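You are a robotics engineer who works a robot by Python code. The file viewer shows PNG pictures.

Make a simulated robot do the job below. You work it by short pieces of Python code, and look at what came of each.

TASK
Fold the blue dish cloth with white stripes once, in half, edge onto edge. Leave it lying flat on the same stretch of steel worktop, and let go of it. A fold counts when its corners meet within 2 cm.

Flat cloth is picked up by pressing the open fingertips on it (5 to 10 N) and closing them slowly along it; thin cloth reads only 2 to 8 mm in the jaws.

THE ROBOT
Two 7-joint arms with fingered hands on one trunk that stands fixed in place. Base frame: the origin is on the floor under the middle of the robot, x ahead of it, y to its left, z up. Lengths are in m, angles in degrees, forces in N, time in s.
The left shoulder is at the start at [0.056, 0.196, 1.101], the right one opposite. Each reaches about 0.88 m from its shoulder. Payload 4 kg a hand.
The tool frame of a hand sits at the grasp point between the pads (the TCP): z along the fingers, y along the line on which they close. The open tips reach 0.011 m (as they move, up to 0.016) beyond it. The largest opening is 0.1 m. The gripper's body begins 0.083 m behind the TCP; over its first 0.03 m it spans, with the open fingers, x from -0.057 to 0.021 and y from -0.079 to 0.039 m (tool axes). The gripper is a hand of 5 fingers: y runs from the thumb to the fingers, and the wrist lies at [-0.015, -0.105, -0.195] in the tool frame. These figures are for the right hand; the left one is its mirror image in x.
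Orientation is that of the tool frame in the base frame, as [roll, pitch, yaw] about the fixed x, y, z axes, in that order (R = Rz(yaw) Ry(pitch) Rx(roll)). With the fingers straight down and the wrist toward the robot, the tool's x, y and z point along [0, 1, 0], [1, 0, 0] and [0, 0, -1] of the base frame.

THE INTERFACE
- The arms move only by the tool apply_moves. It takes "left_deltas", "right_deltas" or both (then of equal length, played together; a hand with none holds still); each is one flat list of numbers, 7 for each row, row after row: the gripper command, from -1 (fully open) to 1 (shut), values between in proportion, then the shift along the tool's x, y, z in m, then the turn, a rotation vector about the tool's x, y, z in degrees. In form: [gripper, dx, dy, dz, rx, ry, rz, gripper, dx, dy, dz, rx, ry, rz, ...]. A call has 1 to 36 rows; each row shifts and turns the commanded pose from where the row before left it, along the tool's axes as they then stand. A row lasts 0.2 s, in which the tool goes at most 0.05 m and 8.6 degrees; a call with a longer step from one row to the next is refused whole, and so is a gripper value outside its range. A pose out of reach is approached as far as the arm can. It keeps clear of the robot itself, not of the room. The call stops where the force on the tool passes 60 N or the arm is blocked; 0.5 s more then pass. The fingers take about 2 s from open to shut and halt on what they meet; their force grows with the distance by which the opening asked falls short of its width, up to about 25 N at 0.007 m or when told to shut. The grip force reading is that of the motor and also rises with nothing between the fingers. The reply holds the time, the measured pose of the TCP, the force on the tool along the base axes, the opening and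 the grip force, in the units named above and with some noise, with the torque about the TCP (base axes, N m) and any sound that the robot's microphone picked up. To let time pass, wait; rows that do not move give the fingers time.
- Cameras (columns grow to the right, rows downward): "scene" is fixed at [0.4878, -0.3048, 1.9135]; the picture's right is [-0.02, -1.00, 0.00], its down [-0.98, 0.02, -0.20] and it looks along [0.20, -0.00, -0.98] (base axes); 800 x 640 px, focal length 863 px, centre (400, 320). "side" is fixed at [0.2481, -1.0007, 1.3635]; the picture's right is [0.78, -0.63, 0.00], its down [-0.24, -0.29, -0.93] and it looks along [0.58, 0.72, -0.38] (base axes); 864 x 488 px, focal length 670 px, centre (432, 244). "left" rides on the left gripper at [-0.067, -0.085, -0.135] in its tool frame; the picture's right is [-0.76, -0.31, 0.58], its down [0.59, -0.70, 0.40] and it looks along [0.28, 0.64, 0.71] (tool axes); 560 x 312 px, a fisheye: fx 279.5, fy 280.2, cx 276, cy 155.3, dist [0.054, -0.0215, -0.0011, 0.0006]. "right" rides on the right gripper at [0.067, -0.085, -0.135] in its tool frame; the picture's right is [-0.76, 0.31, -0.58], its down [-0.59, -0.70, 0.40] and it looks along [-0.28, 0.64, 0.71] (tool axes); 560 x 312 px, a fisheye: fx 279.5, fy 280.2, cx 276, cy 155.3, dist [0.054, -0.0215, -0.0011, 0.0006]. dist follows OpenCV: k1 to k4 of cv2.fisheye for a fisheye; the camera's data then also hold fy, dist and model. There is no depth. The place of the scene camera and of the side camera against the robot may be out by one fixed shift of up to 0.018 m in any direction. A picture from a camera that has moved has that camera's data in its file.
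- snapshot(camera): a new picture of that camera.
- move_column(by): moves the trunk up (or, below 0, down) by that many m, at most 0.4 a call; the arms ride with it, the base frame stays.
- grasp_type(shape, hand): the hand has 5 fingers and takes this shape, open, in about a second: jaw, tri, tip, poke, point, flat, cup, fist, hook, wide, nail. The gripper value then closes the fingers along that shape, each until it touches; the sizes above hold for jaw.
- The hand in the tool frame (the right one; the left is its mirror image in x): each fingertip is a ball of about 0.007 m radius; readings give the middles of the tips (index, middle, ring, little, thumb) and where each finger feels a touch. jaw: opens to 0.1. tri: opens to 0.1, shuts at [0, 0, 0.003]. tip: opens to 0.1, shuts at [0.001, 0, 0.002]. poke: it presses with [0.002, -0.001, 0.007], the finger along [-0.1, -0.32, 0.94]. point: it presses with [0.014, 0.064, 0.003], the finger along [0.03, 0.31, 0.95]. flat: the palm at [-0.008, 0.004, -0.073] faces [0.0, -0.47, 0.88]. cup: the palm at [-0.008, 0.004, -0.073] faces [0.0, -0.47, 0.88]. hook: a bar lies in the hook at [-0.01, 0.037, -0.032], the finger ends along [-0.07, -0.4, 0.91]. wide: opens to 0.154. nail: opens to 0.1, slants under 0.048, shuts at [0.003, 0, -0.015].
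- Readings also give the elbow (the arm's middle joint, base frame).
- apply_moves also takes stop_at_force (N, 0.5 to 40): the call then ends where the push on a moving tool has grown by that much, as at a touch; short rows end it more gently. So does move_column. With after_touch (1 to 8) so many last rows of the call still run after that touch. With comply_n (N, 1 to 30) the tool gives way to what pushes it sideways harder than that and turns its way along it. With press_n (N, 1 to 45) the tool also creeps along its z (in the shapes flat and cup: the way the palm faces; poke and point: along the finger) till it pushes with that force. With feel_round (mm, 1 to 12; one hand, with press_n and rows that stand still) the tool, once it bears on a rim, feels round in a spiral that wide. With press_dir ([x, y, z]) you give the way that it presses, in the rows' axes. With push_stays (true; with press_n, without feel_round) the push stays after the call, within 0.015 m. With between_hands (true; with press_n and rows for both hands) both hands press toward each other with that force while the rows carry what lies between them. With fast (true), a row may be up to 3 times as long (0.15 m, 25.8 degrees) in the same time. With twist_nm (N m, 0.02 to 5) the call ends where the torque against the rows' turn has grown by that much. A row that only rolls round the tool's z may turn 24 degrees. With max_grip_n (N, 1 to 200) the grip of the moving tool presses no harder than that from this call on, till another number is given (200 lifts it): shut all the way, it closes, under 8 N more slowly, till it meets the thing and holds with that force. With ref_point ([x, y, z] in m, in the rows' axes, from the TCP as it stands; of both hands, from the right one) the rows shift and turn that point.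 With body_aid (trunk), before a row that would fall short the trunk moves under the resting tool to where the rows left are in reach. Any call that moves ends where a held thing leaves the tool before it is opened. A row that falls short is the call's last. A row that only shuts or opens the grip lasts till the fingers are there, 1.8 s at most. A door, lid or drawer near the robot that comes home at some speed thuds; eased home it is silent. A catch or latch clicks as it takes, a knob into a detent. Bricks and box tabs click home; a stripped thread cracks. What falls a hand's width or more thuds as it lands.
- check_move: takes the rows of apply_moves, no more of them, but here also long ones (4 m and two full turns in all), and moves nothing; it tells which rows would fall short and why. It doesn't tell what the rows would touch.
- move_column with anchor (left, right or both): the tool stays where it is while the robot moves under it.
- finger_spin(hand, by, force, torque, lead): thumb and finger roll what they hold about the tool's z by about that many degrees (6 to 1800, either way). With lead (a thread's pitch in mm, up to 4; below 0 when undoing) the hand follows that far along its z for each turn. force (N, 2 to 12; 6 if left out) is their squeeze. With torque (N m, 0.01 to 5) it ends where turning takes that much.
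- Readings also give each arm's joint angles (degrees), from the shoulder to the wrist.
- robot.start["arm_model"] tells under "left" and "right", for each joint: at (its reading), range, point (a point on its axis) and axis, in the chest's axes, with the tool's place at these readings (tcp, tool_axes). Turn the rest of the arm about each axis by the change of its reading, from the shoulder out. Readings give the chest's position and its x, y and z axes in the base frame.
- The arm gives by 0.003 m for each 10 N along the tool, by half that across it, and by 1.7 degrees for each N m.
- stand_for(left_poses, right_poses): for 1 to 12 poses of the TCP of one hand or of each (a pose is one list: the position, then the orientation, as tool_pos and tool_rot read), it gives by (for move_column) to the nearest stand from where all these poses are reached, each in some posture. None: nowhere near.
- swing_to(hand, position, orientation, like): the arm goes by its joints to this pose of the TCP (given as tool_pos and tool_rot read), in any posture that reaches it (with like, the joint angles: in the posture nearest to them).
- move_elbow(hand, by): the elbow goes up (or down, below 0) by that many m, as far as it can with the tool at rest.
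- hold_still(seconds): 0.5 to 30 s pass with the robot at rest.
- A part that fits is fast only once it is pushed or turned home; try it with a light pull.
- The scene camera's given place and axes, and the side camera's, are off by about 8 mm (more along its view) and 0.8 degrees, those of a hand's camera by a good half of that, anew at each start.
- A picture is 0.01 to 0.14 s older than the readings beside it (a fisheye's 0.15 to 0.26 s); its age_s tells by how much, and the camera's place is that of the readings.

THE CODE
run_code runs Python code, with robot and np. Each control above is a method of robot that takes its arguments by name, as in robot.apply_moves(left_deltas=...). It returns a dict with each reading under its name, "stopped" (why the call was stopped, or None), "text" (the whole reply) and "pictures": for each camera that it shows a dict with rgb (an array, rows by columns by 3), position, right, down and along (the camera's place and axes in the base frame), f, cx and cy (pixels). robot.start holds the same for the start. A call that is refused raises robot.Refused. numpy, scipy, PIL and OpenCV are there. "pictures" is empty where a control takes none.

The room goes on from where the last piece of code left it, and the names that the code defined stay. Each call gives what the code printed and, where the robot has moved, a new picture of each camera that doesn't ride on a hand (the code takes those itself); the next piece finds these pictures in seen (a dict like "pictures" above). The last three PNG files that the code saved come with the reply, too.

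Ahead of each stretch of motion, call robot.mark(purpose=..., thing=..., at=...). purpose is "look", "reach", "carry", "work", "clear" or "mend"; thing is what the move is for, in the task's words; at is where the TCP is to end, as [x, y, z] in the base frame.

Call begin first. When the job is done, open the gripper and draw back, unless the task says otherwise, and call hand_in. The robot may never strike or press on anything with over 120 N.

Request:
begin()

```text
The code runs in /workdir/runs/start0.
t: 0.0
left_tool_pos: [0.6292, -0.004, 1.0972]
left_tool_rot: [179.9, 0.0, 89.9]
left_ft_force: [0.4, 0.2, -0.2]
left_torque: [0.03, -0.04, 0.01]
left_finger_gap: 0.0998
left_grip_force: 0.0
left_shape: jaw
left_fingertips: [[-0.006, 0.0548, -0.0002], [0.0107, 0.0573, 0.0039], [0.0278, 0.0576, 0.0002], [0.043, 0.0526, -0.0212], [-0.0001, -0.0583, 0.0032]]
left_joint angles: [87.0, 3.0, -37.4, 82.3, 29.3, -114.5, 40.8]
left_elbow: [0.4002, 0.1964, 1.0641]
right_tool_pos: [0.4066, -0.3758, 1.1469]
right_tool_rot: [180.0, 0.0, 90.0]
right_ft_force: [-0.3, -0.9, -0.5]
right_torque: [0.0, 0.0, 0.01]
right_finger_gap: 0.0999
right_grip_force: 0.0
right_shape: jaw
right_fingertips: [[0.006, 0.0551, 0.0], [-0.0103, 0.0569, 0.0031], [-0.0274, 0.0568, 0.0005], [-0.0427, 0.0534, -0.0205], [0.0001, -0.058, 0.0036]]
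right_joint angles: [74.3, 73.5, -12.7, 117.6, 85.4, -112.9, 32.9]
right_elbow: [0.1643, -0.5213, 1.0893]
trunk travel left (down, up): [-0.3, 0.447]
chest position: [0.038, -0.0001, 1.1041]
chest axes: [[0.9925, -0.0001, -0.1223], [0.0001, 1.0, 0.0001], [0.1223, -0.0002, 0.9925]]
at 0 s; pictures: scene, side
```

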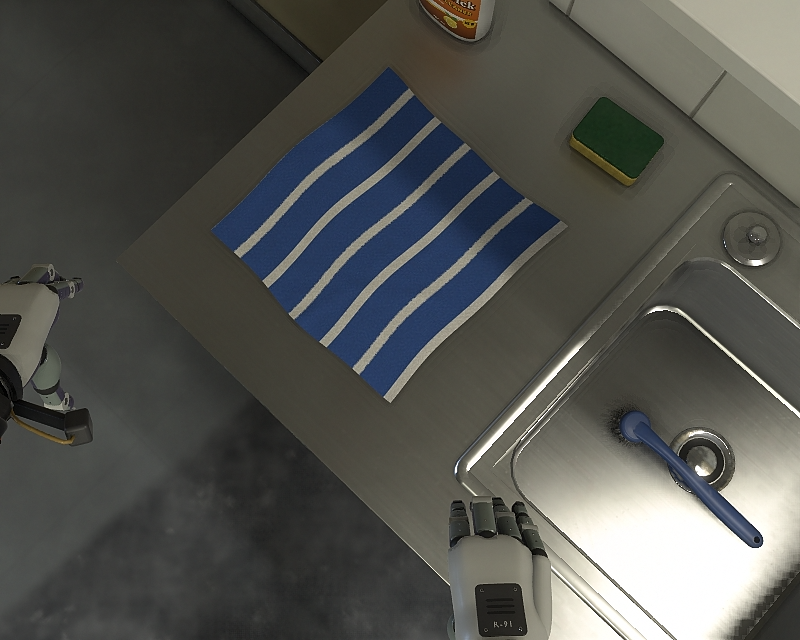

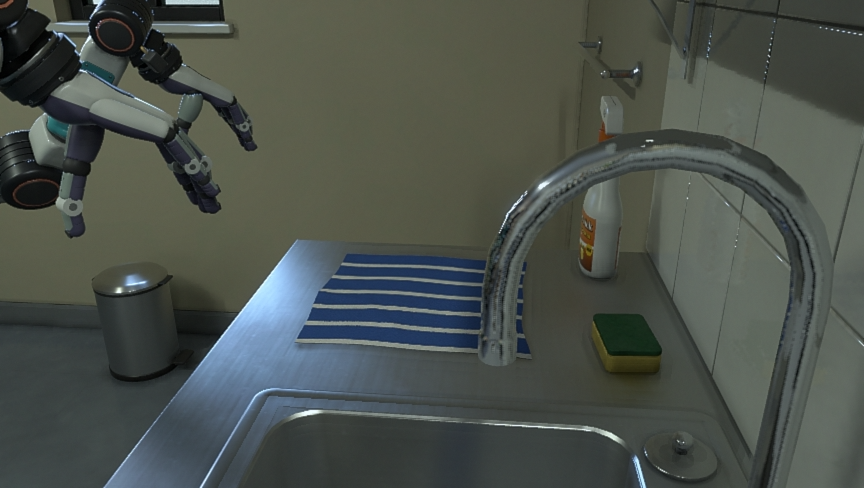

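```python
import numpy as np, cv2
from PIL import Image
print(robot.start.keys())
for k,v in robot.start['pictures'].items():
    print(k,{a:b for a,b in v.items() if a!='rgb'})
print(robot.start['arm_model'])
P=robot.start['pictures']
Image.fromarray(P['scene']['rgb']).crop((180,40,600,430)).resize((1260,1170),Image.LANCZOS).save('scene_c.png')
Image.fromarray(P['side']['rgb']).crop((270,220,680,400)).resize((1640,720),Image.LANCZOS).save('side_c.png')
```

```text
dict_keys(['stopped', 'text', 't', 'left_tool_pos', 'left_tool_rot', 'left_ft_force', 'left_torque', 'left_finger_gap', 'left_grip_force', 'left_shape', 'left_fingertips', 'left_joint angles', 'left_elbow', 'right_tool_pos', 'right_tool_rot', 'right_ft_force', 'right_torque', 'right_finger_gap', 'right_grip_force', 'right_shape', 'right_fingertips', 'right_joint angles', 'right_elbow', 'trunk travel left (down, up)', 'chest position', 'chest axes', 'pictures', 'arm_model'])
scene {'position': array([ 0.4878, -0.3048,  1.9135]), 'right': array([-0.0219, -0.9998,  0.    ]), 'down': array([-0.9806,  0.0215, -0.195 ]), 'along': array([ 0.195 , -0.0043, -0.9808]), 'f': 863.3, 'cx': 400.0, 'cy': 320.0, 'age_s': 0.012}
right {'position': array([ 0.3204, -0.3092,  1.2807]), 'right': array([ 0.3088, -0.756 ,  0.5772]), 'down': array([-0.7025, -0.5904, -0.3974]), 'along': array([ 0.6412, -0.2827, -0.7134]), 'f': 279.5, 'cx': 276.0, 'cy': 155.3, 'fy': 280.2, 'dist': array([ 0.054 , -0.0215, -0.0011,  0.0006]), 'model': 'fisheye', 'age_s': 0.159}
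left {'position': array([ 0.5424, -0.0715,  1.2317]), 'right': array([-0.3055, -0.7583, -0.5759]), 'down': array([-0.7038,  0.5872, -0.3999]), 'along': array([ 0.6414,  0.2832, -0.713 ]), 'f': 279.5, 'cx': 276.0, 'cy': 155.3, 'fy': 280.2, 'dist': array([ 0.054 , -0.0215, -0.0011,  0.0006]), 'model': 'fisheye', 'age_s': 0.187}
side {'position': array([ 0.2481, -1.0007,  1.3635]), 'right': array([ 0.7789, -0.6272,  0.    ]), 'down': array([-0.2361, -0.2932, -0.9264]), 'along': array([ 0.581 ,  0.7216, -0.3765]), 'f': 670.4, 'cx': 432.0, 'cy': 244.0, 'age_s': 0.02}
{'left': {'at': [86.98, 3.0, -37.45, 82.3, 29.28, -114.55, 40.83], 'range': [[-66.0, 170.0], [-23.0, 147.0], [-147.0, 147.0], [2.0, 144.0], [-164.0, 164.0], [-115.0, 115.0], [-172.0, 172.0]], 'point': [[0.0195, 0.1254, 0.0002], [0.0195, 0.1964, 0.0002], [0.1222, 0.2017, -0.0051], [0.364, 0.1958, 0.0064], [0.4147, 0.1396, 0.0804], [0.4591, 0.0115, 0.2478], [0.4973, 0.0115, 0.2082]], 'axis': [[0.0, -1.0, 0.0001], [0.0522, 0.0001, 0.9986], [-0.9973, -0.0523, 0.0522], [0.0097, -0.7929, -0.6093], [-0.2062, 0.5946, -0.7771], [-0.4701, -0.7567, -0.4543], [-0.695, 0.0001, 0.719]], 'slides': [False, False, False, False, False, False, False], 'tcp': [0.5873, -0.0035, 0.0672], 'tool_axes': [[0.0, 1.0, -0.0001], [0.9925, 0.0, 0.1223], [0.1223, -0.0001, -0.9925]]}, 'right': {'at': [74.29, 73.47, -12.68, 117.62, 85.4, -112.88, 32.87], 'range': [[-66.0, 170.0], [-23.0, 147.0], [-147.0, 147.0], [2.0, 144.0], [-164.0, 164.0], [-115.0, 115.0], [-172.0, 172.0]], 'point': [[0.0195, -0.125, 0.0003], [0.0195, -0.196, 0.0003], [0.0477, -0.2947, -0.0076], [0.1277, -0.5231, 0.0008], [0.1707, -0.4974, 0.094], [0.2323, -0.3897, 0.2701], [0.2706, -0.3897, 0.2305]], 'axis': [[0.0, -1.0, 0.0001], [-0.2704, -0.0001, -0.9627], [0.2739, -0.9587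, -0.0768], [-0.8411, -0.2775, 0.4643], [0.2863, 0.5, 0.8174], [0.39, -0.84, 0.3772], [0.695, -0.0002, -0.719]], 'slides': [False, False, False, False, False, False, False], 'tcp': [0.3606, -0.3748, 0.0895], 'tool_axes': [[0.0002, 1.0, 0.0], [0.9925, -0.0002, 0.1224], [0.1224, -0.0001, -0.9925]]}}
at 0 s; pictures: scene_c.png, side_c.png
```

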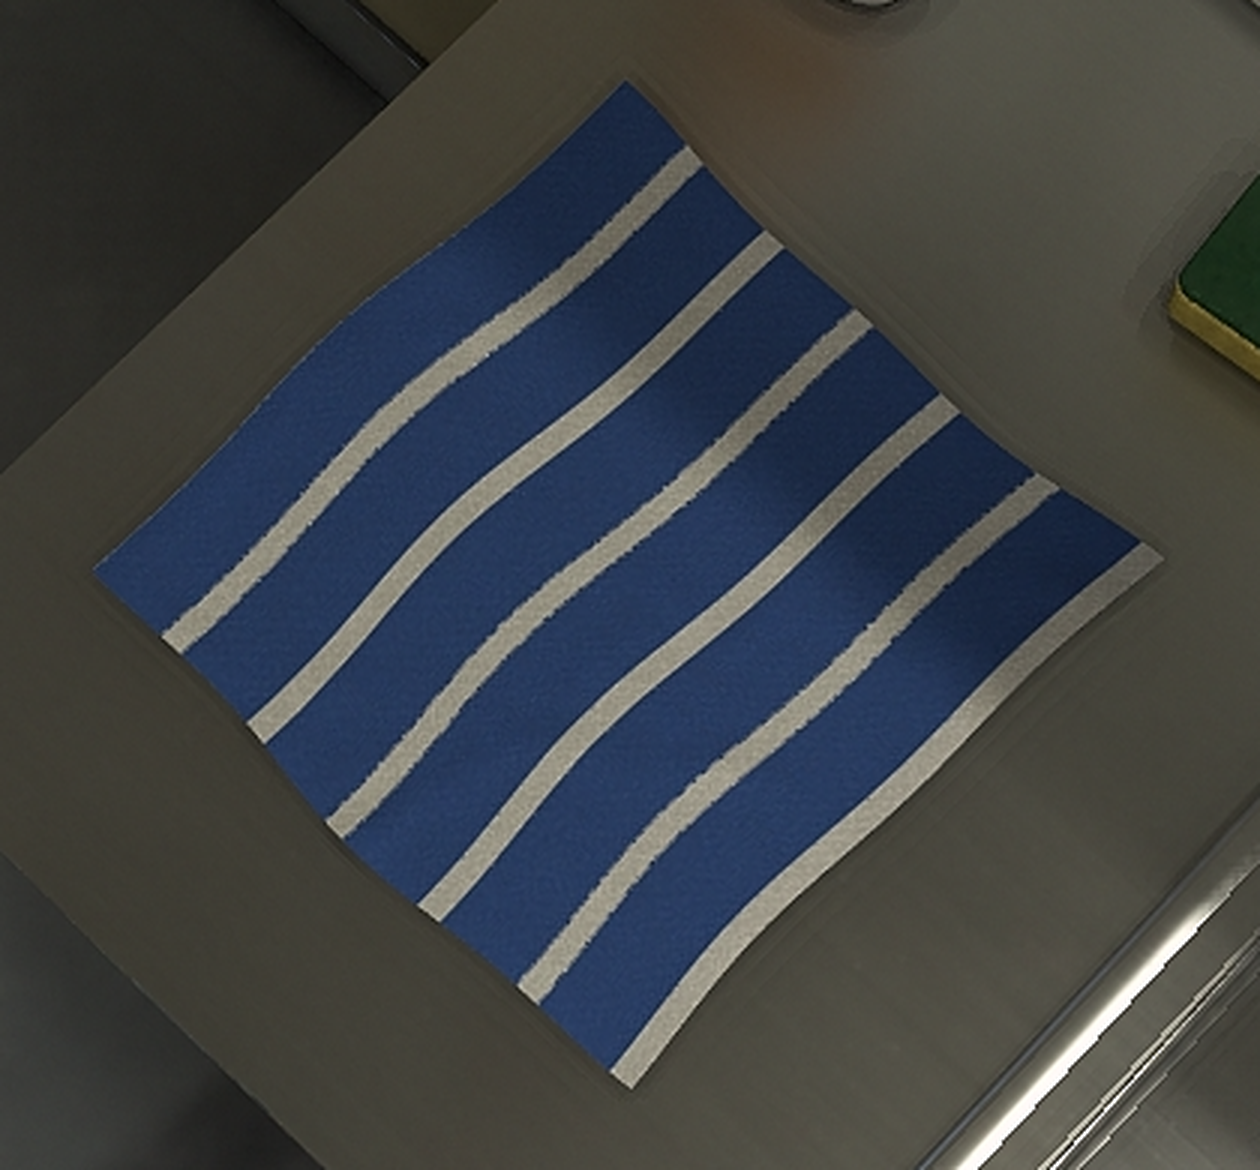

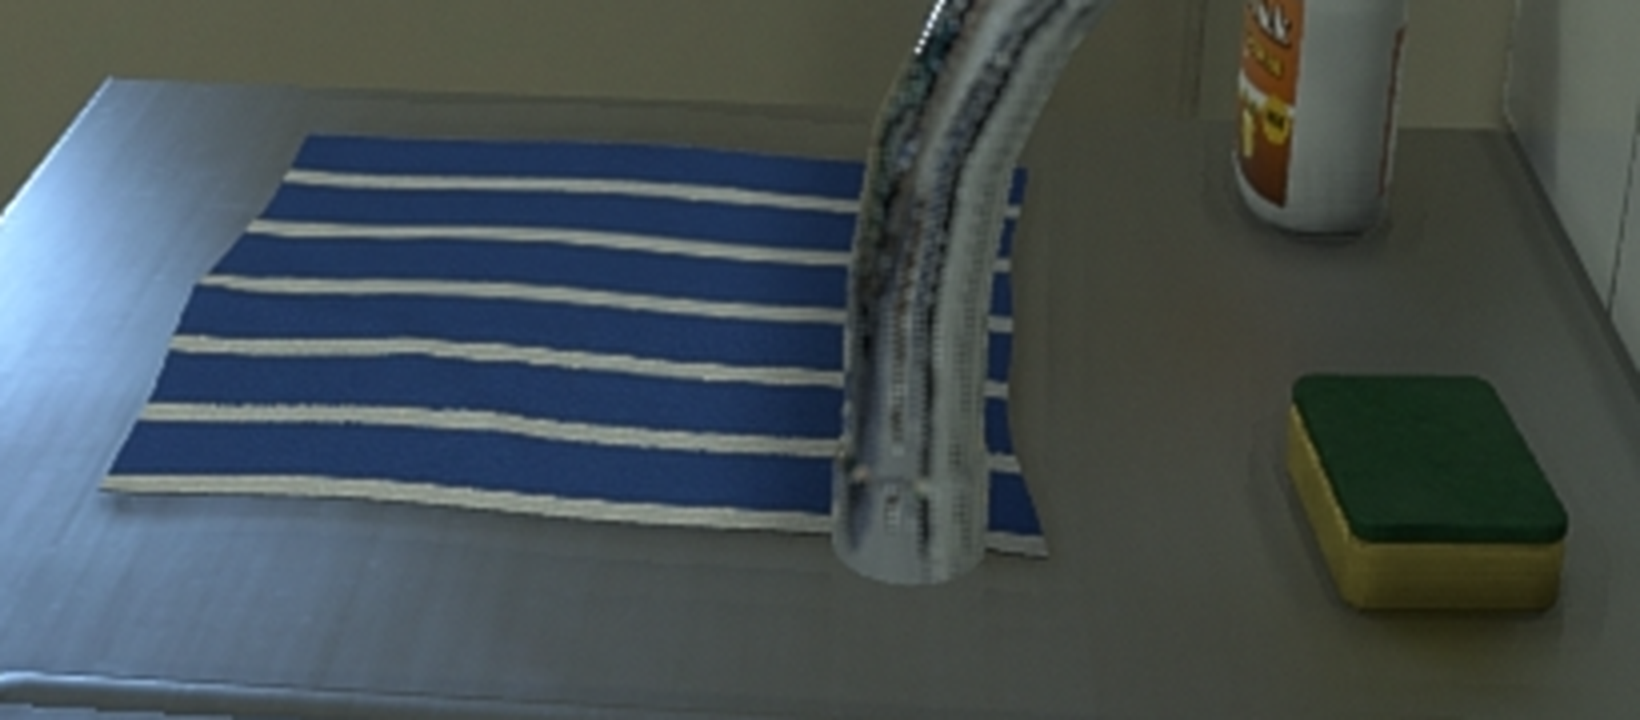

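```python
def ray(c,u,v):
    if c.get('model')=='fisheye':
        K=np.array([[c['f'],0,c['cx']],[0,c['fy'],c['cy']],[0,0,1.]])
        p=cv2.fisheye.undistortPoints(np.array([[[u,v]]],float),K,np.array(c['dist'],float)).ravel()
        x,y=p
    else:
        x=(u-c['cx'])/c['f']; y=(v-c['cy'])/c['f']
    d=x*np.array(c['right'])+y*np.array(c['down'])+np.array(c['along'])
    return np.array(c['position'],float),d/np.linalg.norm(d)
def onz(c,u,v,z):
    o,d=ray(c,u,v); return o+d*(z-o[2])/d[2]
def tri(rs):
    A=np.zeros((3,3));b=np.zeros(3)
    for o,d in rs:
        M=np.eye(3)-np.outer(d,d);A+=M;b+=M@o
    p=np.linalg.solve(A,b)
    return p,[np.linalg.norm(np.cross(p-o,d)) for o,d in rs]
def proj(c,p):
    q=np.array(p)-c['position']; x,y,z=q@c['right'],q@c['down'],q@c['along']
    if c.get('model')=='fisheye':
        r=np.hypot(x,y); th=np.arctan2(r,z); k=c['dist']
        td=th*(1+k[0]*th**2+k[1]*th**4+k[2]*th**6+k[3]*th**8)
        return np.array([c['cx']+c['f']*td*x/r,c['cy']+c['fy']*td*y/r])
    return np.array([c['cx']+c['f']*x/z,c['cy']+c['f']*y/z])
sc={'A':(180+93/3,40+570/3),'B':(180+627/3,40+81/3),'C':(180+1164/3,40+558/3),'D':(180+632/3,40+1090/3)}
sd={'A':(270+307/4,220+134/4),'B':(270+1027/4,220+170/4),'C':(270+1048/4,220+556/4),'D':(270+100/4,220+490/4)}
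for k in sc:
    p,e=tri([ray(P['scene'],*sc[k]),ray(P['side'],*sd[k])]); print(k,p.round(4),np.round(e,4))
print('worktop corner',tri([ray(P['scene'],117,262),ray(P['side'],297,239.5)]))
for k in ['left','right']:
    Image.fromarray(P[k]['rgb']).resize((1680,936),Image.LANCZOS).save(k+'.png')
```

```text
A [ 0.8004 -0.0835  0.9152] [0.0014 0.0014]
B [ 1.0108 -0.3031  0.9146] [0.0011 0.0011]
C [ 0.7987 -0.5151  0.9136] [0.001 0.001]
D [ 0.5874 -0.2959  0.9155] [0.0009 0.0009]
worktop corner (array([0.763752  , 0.02747975, 0.91549823]), [np.float64(0.000533939516382701), np.float64(0.0005339395163827652)])
at 0 s; pictures: left.png, right.png
```

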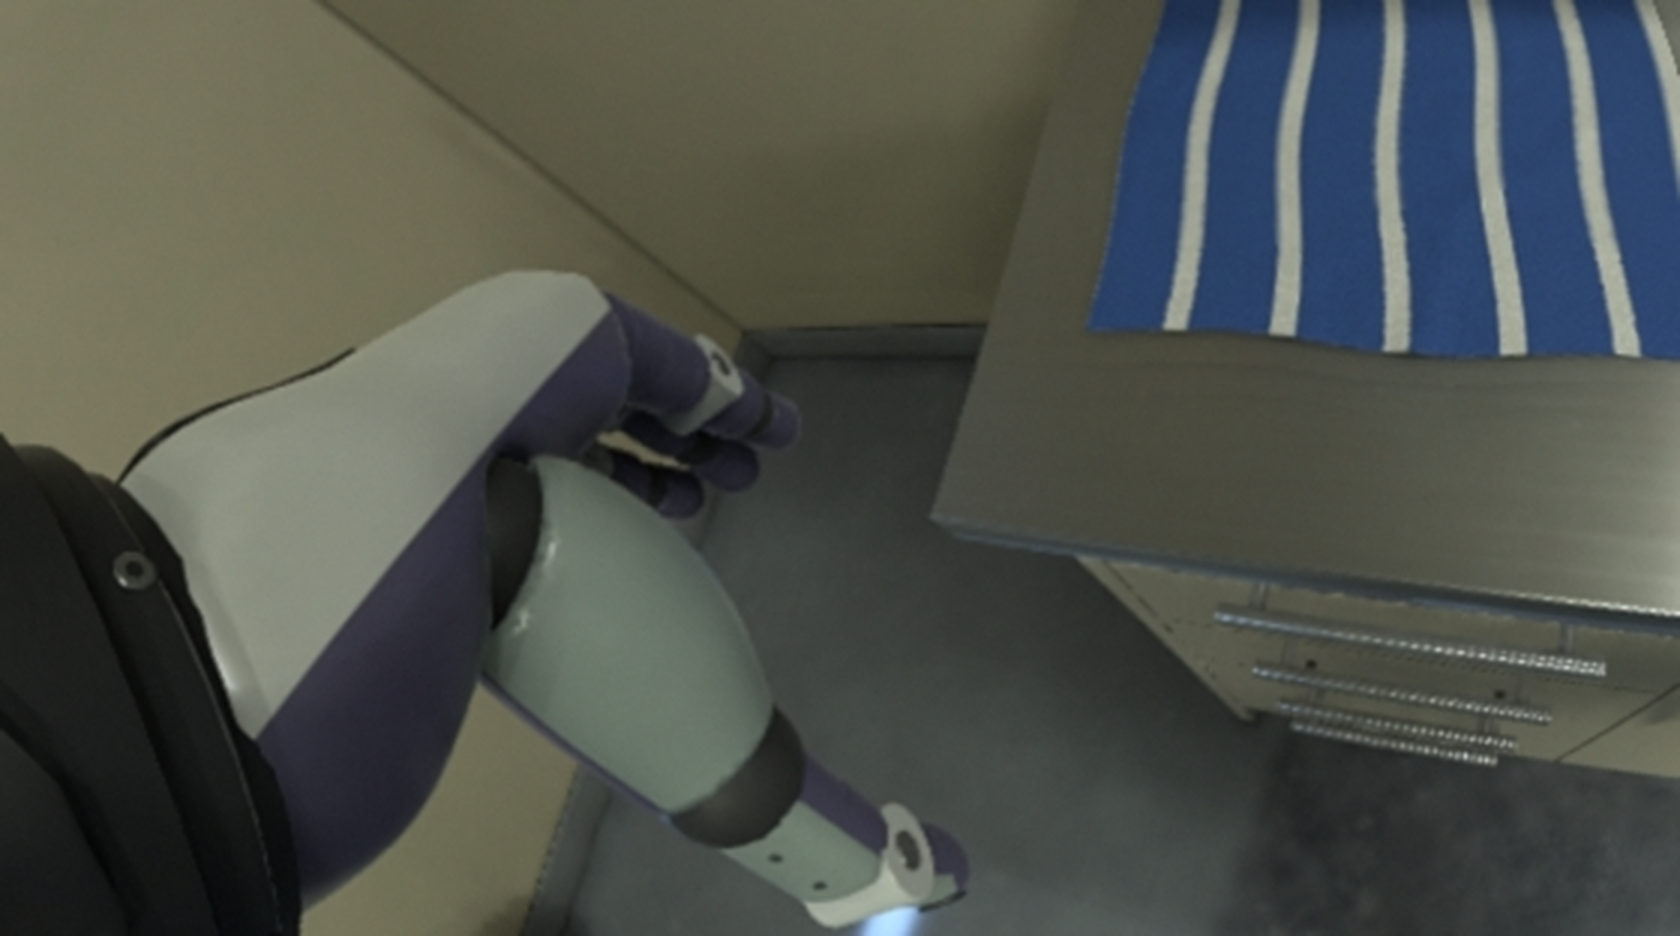

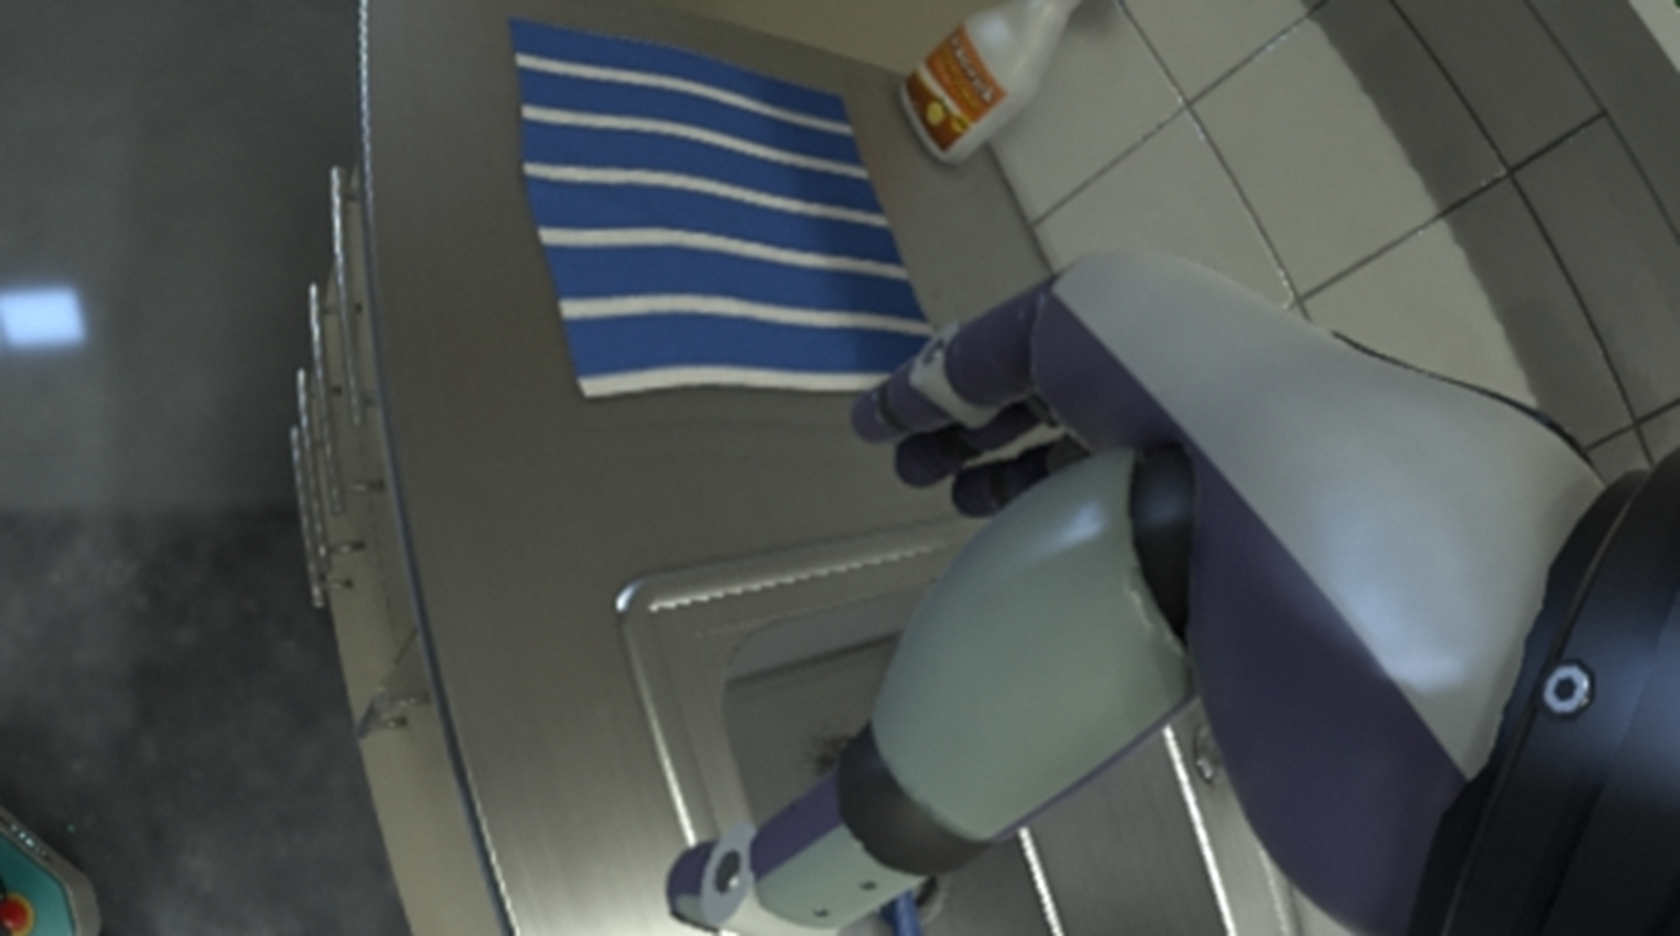

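```python
from scipy.spatial.transform import Rotation as Rot
lf={'A':(1090/3,330/3)}
rt={'A':(510/3,18/3),'B':(841/3,96/3),'D':(585/3,396/3)}
for k in 'ABCD':
    rs=[ray(P['scene'],*sc[k]),ray(P['side'],*sd[k])]
    if k in lf: print(k,'left on z',onz(P['left'],*lf[k],0.91).round(4),onz(P['left'],*lf[k],0.90).round(4))
    if k in rt: print(k,'right on z',onz(P['right'],*rt[k],0.91).round(4),onz(P['right'],*rt[k],0.90).round(4))
print('A hands',tri([ray(P['left'],*lf['A']),ray(P['right'],*rt['A'])]))
print('wc left',onz(P['left'],932/3,517/3,0.91))
Cn={'A':np.array([0.8004,-0.0835]),'B':np.array([1.0108,-0.3031]),'C':np.array([0.7987,-0.5151]),'D':np.array([0.5874,-0.2959])}
def Rtool(head,tilt=0,roll=0):
    # head: heading of tool y (thumb->fingers) in deg; tilt: fingers leaning forward
    R0=np.array([[0,1,0],[1,0,0],[0,0,-1.]]).T
    return Rot.from_euler('z',head,degrees=True).as_matrix()@Rot.from_euler('y',-tilt,degrees=True).as_matrix()@Rot.from_euler('x',roll,degrees=True).as_matrix()@R0
def pose(p,R): return [float(x) for x in p]+[float(x) for x in Rot.from_matrix(R).as_euler('xyz',degrees=True)]
print(pose([0,0,0],Rtool(0)),Rtool(0,20))
for hand in ['left','right']:
    for k in 'ABCD':
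        out=[]
        for head in [-90,-45,0,45]:
            for tilt in [0,30]:
                try:
                    r=robot.stand_for(**{hand+'_poses':[pose([*Cn[k],0.92],Rtool(head,tilt))]})
                    out.append((head,tilt,r.get('by')))
                except robot.Refused as e: out.append((head,tilt,str(e)))
        print(hand,k,out)
print(r)
```

```text
A left on z [ 0.7976 -0.095   0.91  ] [ 0.8055 -0.0957  0.9   ]
A right on z [ 0.8009 -0.1012  0.91  ] [ 0.8139 -0.0956  0.9   ]
B right on z [ 1.016  -0.3235  0.91  ] [ 1.0348 -0.3239  0.9   ]
D right on z [ 0.5858 -0.3124  0.91  ] [ 0.5929 -0.3125  0.9   ]
A hands (array([ 0.80578671, -0.09695118,  0.90337916]), [np.float64(0.002689604918482119), np.float64(0.0026896049184820764)])
wc left [0.7651309  0.01775662 0.91      ]
[0.0, 0.0, 0.0, 180.0, 0.0, 90.0] [[ 0.          0.93969262  0.34202014]
 [ 1.          0.          0.        ]
 [ 0.          0.34202014 -0.93969262]]
left A [(-90, 0, None), (-90, 30, None), (-45, 0, None), (-45, 30, -0.2), (0, 0, None), (0, 30, -0.2), (45, 0, None), (45, 30, None)]
left B [(-90, 0, None), (-90, 30, None), (-45, 0, None), (-45, 30, None), (0, 0, None), (0, 30, None), (45, 0, None), (45, 30, None)]
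left C [(-90, 0, None), (-90, 30, None), (-45, 0, None), (-45, 30, None), (0, 0, None), (0, 30, None), (45, 0, None), (45, 30, None)]
left D [(-90, 0, None), (-90, 30, -0.2), (-45, 0, -0.1), (-45, 30, -0.1), (0, 0, None), (0, 30, -0.1), (45, 0, None), (45, 30, None)]
right A [(-90, 0, None), (-90, 30, None), (-45, 0, None), (-45, 30, -0.3), (0, 0, -0.2), (0, 30, -0.1), (45, 0, None), (45, 30, -0.2)]
right B [(-90, 0, None), (-90, 30, None), (-45, 0, None), (-45, 30, None), (0, 0, None), (0, 30, None), (45, 0, None), (45, 30, None)]
right C [(-90, 0, None), (-90, 30, None), (-45, 0, None), (-45, 30, -0.2), (0, 0, None), (0, 30, -0.2), (45, 0, None), (45, 30, None)]
right D [(-90, 0, 0.0), (-90, 30, 0.0), (-45, 0, 0.0), (-45, 30, 0.0), (0, 0, 0.0), (0, 30, 0.0), (45, 0, 0.0), (45, 30, 0.0)]
{'stopped': None, 'text': 'by: 0.0', 'by': 0.0, 'pictures': {}}
at 0 s; pictures: scene, side
```

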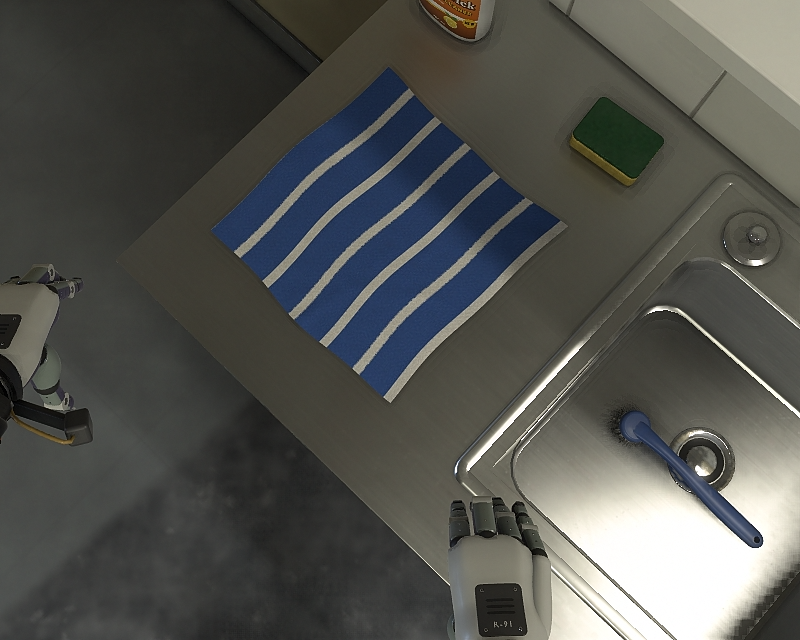

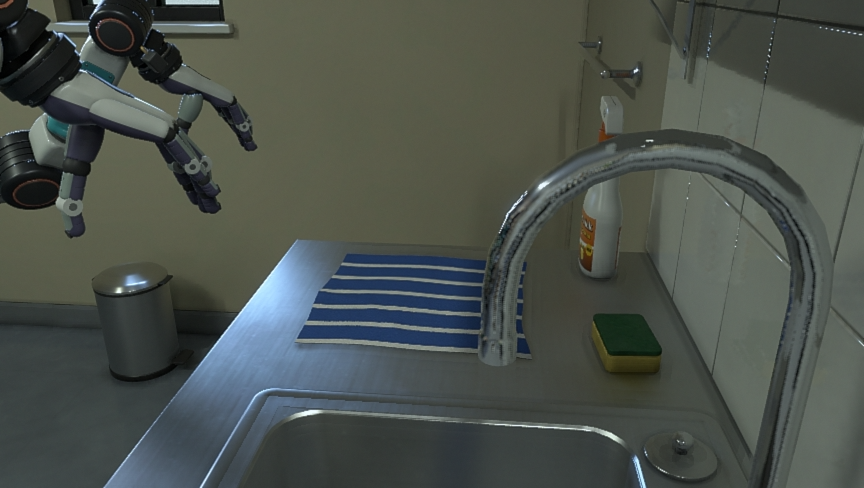

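```python
import time
def sf(hand,ps):
    return robot.stand_for(**{hand+'_poses':ps}).get('by')
t0=time.time()
for tilt in [0,15,30,45,60]:
    out=[]
    for x in np.arange(0.66,1.06,0.02):
        out.append((round(x,2),sf('right',[pose([x,-0.196,0.915],Rtool(0,tilt))])))
    print(tilt,' '.join(f"{a}:{b}" for a,b in out),time.time()-t0)
```

```text
0 0.66:0.0 0.68:0.0 0.7:-0.1 0.72:-0.1 0.74:-0.1 0.76:-0.1 0.78:-0.2 0.8:-0.2 0.82:None 0.84:None 0.86:None 0.88:None 0.9:None 0.92:None 0.94:None 0.96:None 0.98:None 1.0:None 1.02:None 1.04:None 2.360886573791504
15 0.66:0.0 0.68:0.0 0.7:0.0 0.72:0.0 0.74:0.0 0.76:-0.1 0.78:-0.2 0.8:-0.2 0.82:-0.2 0.84:-0.2 0.86:-0.2 0.88:None 0.9:None 0.92:None 0.94:None 0.96:None 0.98:None 1.0:None 1.02:None 1.04:None 4.938168048858643
30 0.66:0.0 0.68:0.0 0.7:0.0 0.72:0.0 0.74:0.0 0.76:0.0 0.78:-0.1 0.8:-0.1 0.82:-0.2 0.84:-0.2 0.86:-0.2 0.88:-0.2 0.9:-0.3 0.92:-0.3 0.94:None 0.96:None 0.98:None 1.0:None 1.02:None 1.04:None 7.323681592941284
45 0.66:0.0 0.68:0.0 0.7:0.0 0.72:0.0 0.74:0.0 0.76:0.0 0.78:0.0 0.8:-0.1 0.82:-0.1 0.84:-0.2 0.86:-0.2 0.88:-0.3 0.9:-0.3 0.92:-0.3 0.94:-0.3 0.96:-0.3 0.98:None 1.0:None 1.02:None 1.04:None 9.631847381591797
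60 0.66:0.0 0.68:0.0 0.7:0.0 0.72:0.0 0.74:0.0 0.76:0.0 0.78:0.0 0.8:-0.1 0.82:-0.1 0.84:-0.2 0.86:-0.2 0.88:-0.3 0.9:-0.3 0.92:-0.3 0.94:-0.3 0.96:-0.3 0.98:-0.3 1.0:None 1.02:None 1.04:None 12.034513235092163
at 0 s; pictures: scene, side
```

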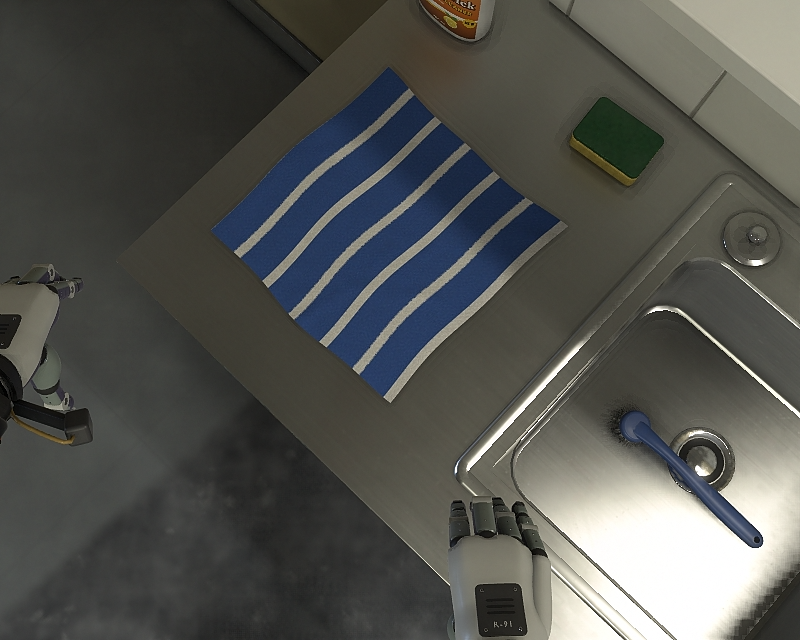

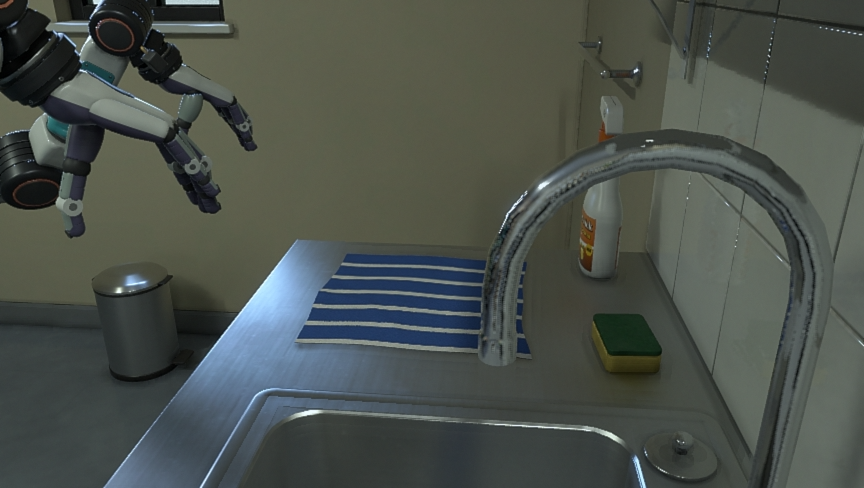

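```python
state=dict(robot.start)
def cur(hand,s=None):
    s=s or state
    return np.array(s[hand+'_tool_pos'],float),Rot.from_euler('xyz',s[hand+'_tool_rot'],degrees=True).as_matrix()
def rows_from(p0,R0,poses):
    out=[];p,R=p0,R0
    for g,p1,R1 in poses:
        d=R.T@(np.array(p1)-p); rv=Rot.from_matrix(R.T@R1).as_rotvec(degrees=True)
        out+=[float(g),*map(float,d),*map(float,rv)]; p,R=np.array(p1),R1
    return out
def chk(hand,poses):
    try:
        return robot.check_move(**{hand+'_deltas':rows_from(*cur(hand),poses)})
    except robot.Refused as e: return {'text':'REF '+str(e)}
for x in [0.7,0.76,0.8,0.84,0.9,0.95,1.0]:
    for tilt in [0,30]:
        print(x,tilt,chk('right',[(-1,[x,-0.196,0.915],Rtool(0,tilt))])['text'])
print(chk('right',[(-1,[x,-0.196,0.915],Rtool(0,tilt))]))
```

```text
0.7 0 every row is in reach
right fingertips at the last pose, as now bent (base frame): [[0.754, -0.189, 0.916], [0.756, -0.206, 0.912], [0.756, -0.223, 0.916], [0.752, -0.238, 0.937], [0.641, -0.195, 0.913]]
0.7 30 every row is in reach
right fingertips at the last pose, as now bent (base frame): [[0.747, -0.189, 0.943], [0.751, -0.206, 0.941], [0.749, -0.223, 0.944], [0.735, -0.238, 0.96], [0.651, -0.195, 0.884]]
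0.76 0 every row is in reach
right fingertips at the last pose, as now bent (base frame): [[0.814, -0.189, 0.916], [0.816, -0.206, 0.912], [0.816, -0.223, 0.916], [0.812, -0.238, 0.937], [0.701, -0.195, 0.913]]
0.76 30 every row is in reach
right fingertips at the last pose, as now bent (base frame): [[0.807, -0.189, 0.943], [0.811, -0.206, 0.941], [0.809, -0.223, 0.944], [0.795, -0.238, 0.96], [0.711, -0.195, 0.884]]
0.8 0 every row is in reach
right fingertips at the last pose, as now bent (base frame): [[0.854, -0.189, 0.916], [0.856, -0.206, 0.912], [0.856, -0.223, 0.916], [0.852, -0.238, 0.937], [0.741, -0.195, 0.913]]
0.8 30 every row is in reach
right fingertips at the last pose, as now bent (base frame): [[0.847, -0.189, 0.943], [0.851, -0.206, 0.941], [0.849, -0.223, 0.944], [0.835, -0.238, 0.96], [0.751, -0.195, 0.884]]
0.84 0 right hand would fall short: row 1 (row 1: the arm is stretched; short by 0.018 m and 0.0 degrees; the last pose is in reach with the trunk moved by -0.1 m; with body_aid the robot looks for a place from which the rows are in reach)
right fingertips at the last pose, as now bent (base frame): [[0.894, -0.189, 0.916], [0.896, -0.206, 0.912], [0.896, -0.223, 0.916], [0.892, -0.238, 0.937], [0.781, -0.195, 0.913]]
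0.84 30 every row is in reach
right fingertips at the last pose, as now bent (base frame): [[0.887, -0.189, 0.943], [0.891, -0.206, 0.941], [0.889, -0.223, 0.944], [0.875, -0.238, 0.96], [0.791, -0.195, 0.884]]
0.9 0 right hand would fall short: row 1 (row 1: the arm is stretched; short by 0.09 m and 0.0 degrees; no clear posture reaches the last pose from here; with body_aid the robot looks for a place from which the rows are in reach)
right fingertips at the last pose, as now bent (base frame): [[0.954, -0.189, 0.916], [0.956, -0.206, 0.912], [0.956, -0.223, 0.916], [0.952, -0.238, 0.937], [0.841, -0.195, 0.913]]
0.9 30 every row is in reach
right fingertips at the last pose, as now bent (base frame): [[0.947, -0.189, 0.943], [0.951, -0.206, 0.941], [0.949, -0.223, 0.944], [0.935, -0.238, 0.96], [0.851, -0.195, 0.884]]
0.95 0 right hand would fall short: row 1 (row 1: the arm is stretched; short by 0.149 m and 0.0 degrees; no clear posture reaches the last pose from here; with body_aid the robot looks for a place from which the rows are in reach)
right fingertips at the last pose, as now bent (base frame): [[1.004, -0.189, 0.916], [1.006, -0.206, 0.912], [1.006, -0.223, 0.916], [1.002, -0.238, 0.937], [0.891, -0.195, 0.913]]
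0.95 30 right hand would fall short: row 1 (row 1: the arm is stretched; short by 0.055 m and 2.0 degrees; the last pose is in reach with the trunk moved by -0.2 m; with body_aid the robot looks for a place from which the rows are in reach)
right fingertips at the last pose, as now bent (base frame): [[0.997, -0.189, 0.943], [1.001, -0.206, 0.941], [0.999, -0.223, 0.944], [0.985, -0.238, 0.96], [0.901, -0.195, 0.884]]
1.0 0 right hand would fall short: row 1 (row 1: the arm is stretched; short by 0.205 m and 0.0 degrees; no clear posture reaches the last pose from here; with body_aid the robot looks for a place from which the rows are in reach)
right fingertips at the last pose, as now bent (base frame): [[1.054, -0.189, 0.916], [1.056, -0.206, 0.912], [1.056, -0.223, 0.916], [1.052, -0.238, 0.937], [0.941, -0.195, 0.913]]
1.0 30 right hand would fall short: row 1 (row 1: the arm is stretched; short by 0.117 m and 5.0 degrees; no clear posture reaches the last pose from here; with body_aid the robot looks for a place from which the rows are in reach)
right fingertips at the last pose, as now bent (base frame): [[1.047, -0.189, 0.943], [1.051, -0.206, 0.941], [1.049, -0.223, 0.944], [1.035, -0.238, 0.96], [0.951, -0.195, 0.884]]
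{'stopped': None, 'text': 'right hand would fall short: row 1 (row 1: the arm is stretched; short by 0.117 m and 5.0 degrees; no clear posture reaches the last pose from here; with body_aid the robot looks for a place from which the rows are in reach)\nright fingertips at the last pose, as now bent (base frame): [[1.047, -0.189, 0.943], [1.051, -0.206, 0.941], [1.049, -0.223, 0.944], [1.035, -0.238, 0.96], [0.951, -0.195, 0.884]]', 'right hand would fall short': 'row 1 (row 1: the arm is stretched; short by 0.117 m and 5.0 degrees; no clear posture reaches the last pose from here; with body_aid the robot looks for a place from which the rows are in reach)', 'right fingertips at the last pose, as now bent (base frame)': [[1.047, -0.189, 0.943], [1.051, -0.206, 0.941], [1.049, -0.223, 0.944], [1.035, -0.238, 0.96], [0.951, -0.195, 0.884]], 'pictures': {}}
at 0 s; pictures: scene, side
```

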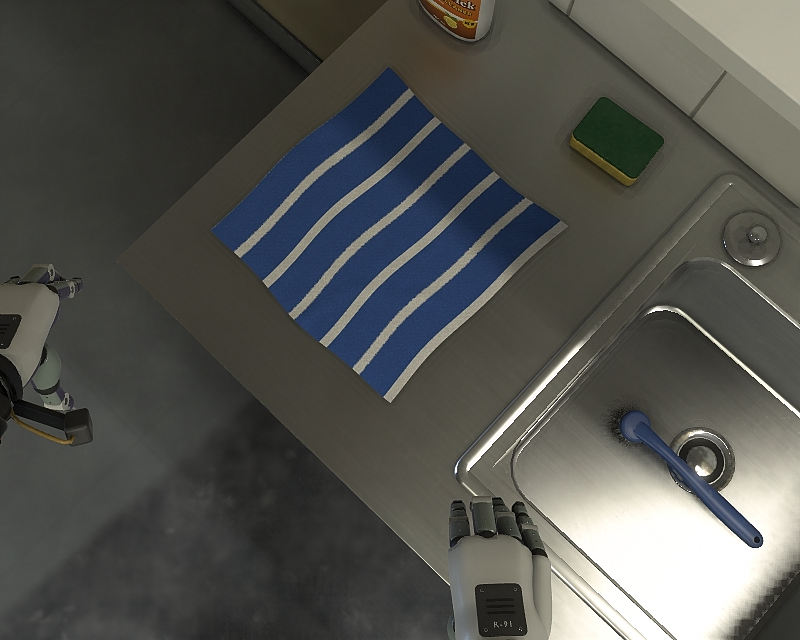

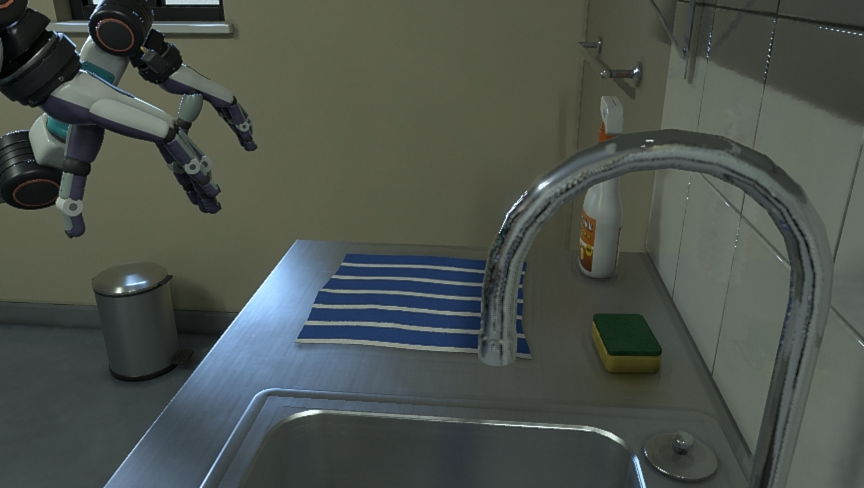

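```python
import re
def need(hand,p,R):
    t=chk(hand,[(-1,p,R)])['text']
    if 'every row is in reach' in t: return 0.0
    m=re.search(r'trunk moved by (-?[\d.]+)',t)
    if m: return float(m.group(1))
    if 'posture' in t and 'no clear' not in t: return 'post'
    return None
t0=time.time()
for z,tilt in [(0.915,0),(0.915,30),(0.915,55),(0.6,0)]:
    print(z,tilt,[(round(float(x),3),need('left',[x,0.196,z],Rtool(0,tilt))) for x in np.arange(0.80,1.06,0.01) if (x<0.97 if tilt==0 else x>0.88)],time.time()-t0)
```

```text
0.915 0 [(0.8, 0.0), (0.81, 0.0), (0.82, 0.0), (0.83, -0.05), (0.84, -0.1), (0.85, -0.15), (0.86, None), (0.87, None), (0.88, None), (0.89, None), (0.9, None), (0.91, None), (0.92, None), (0.93, None), (0.94, None), (0.95, None), (0.96, None)] 7.739406585693359
0.915 30 [(0.88, 0.0), (0.89, 0.0), (0.9, 0.0), (0.91, -0.05), (0.92, -0.05), (0.93, -0.1), (0.94, -0.15), (0.95, -0.15), (0.96, -0.25), (0.97, -0.3), (0.98, None), (0.99, None), (1.0, None), (1.01, None), (1.02, None), (1.03, None), (1.04, None), (1.05, None)] 13.111327171325684
0.915 55 [(0.88, 0.0), (0.89, 0.0), (0.9, 0.0), (0.91, 0.0), (0.92, 0.0), (0.93, -0.15), (0.94, -0.05), (0.95, -0.2), (0.96, -0.1), (0.97, -0.15), (0.98, -0.15), (0.99, -0.2), (1.0, -0.2), (1.01, -0.25), (1.02, -0.3), (1.03, None), (1.04, None), (1.05, None)] 17.91040802001953
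0.6 0 [(0.8, -0.15), (0.81, -0.2), (0.82, -0.2), (0.83, -0.2), (0.84, -0.25), (0.85, -0.25), (0.86, -0.25), (0.87, -0.3), (0.88, -0.3), (0.89, -0.25), (0.9, -0.25), (0.91, -0.3), (0.92, -0.3), (0.93, -0.3), (0.94, None), (0.95, None), (0.96, None)] 23.961137533187866
at 0 s; pictures: scene, side
```

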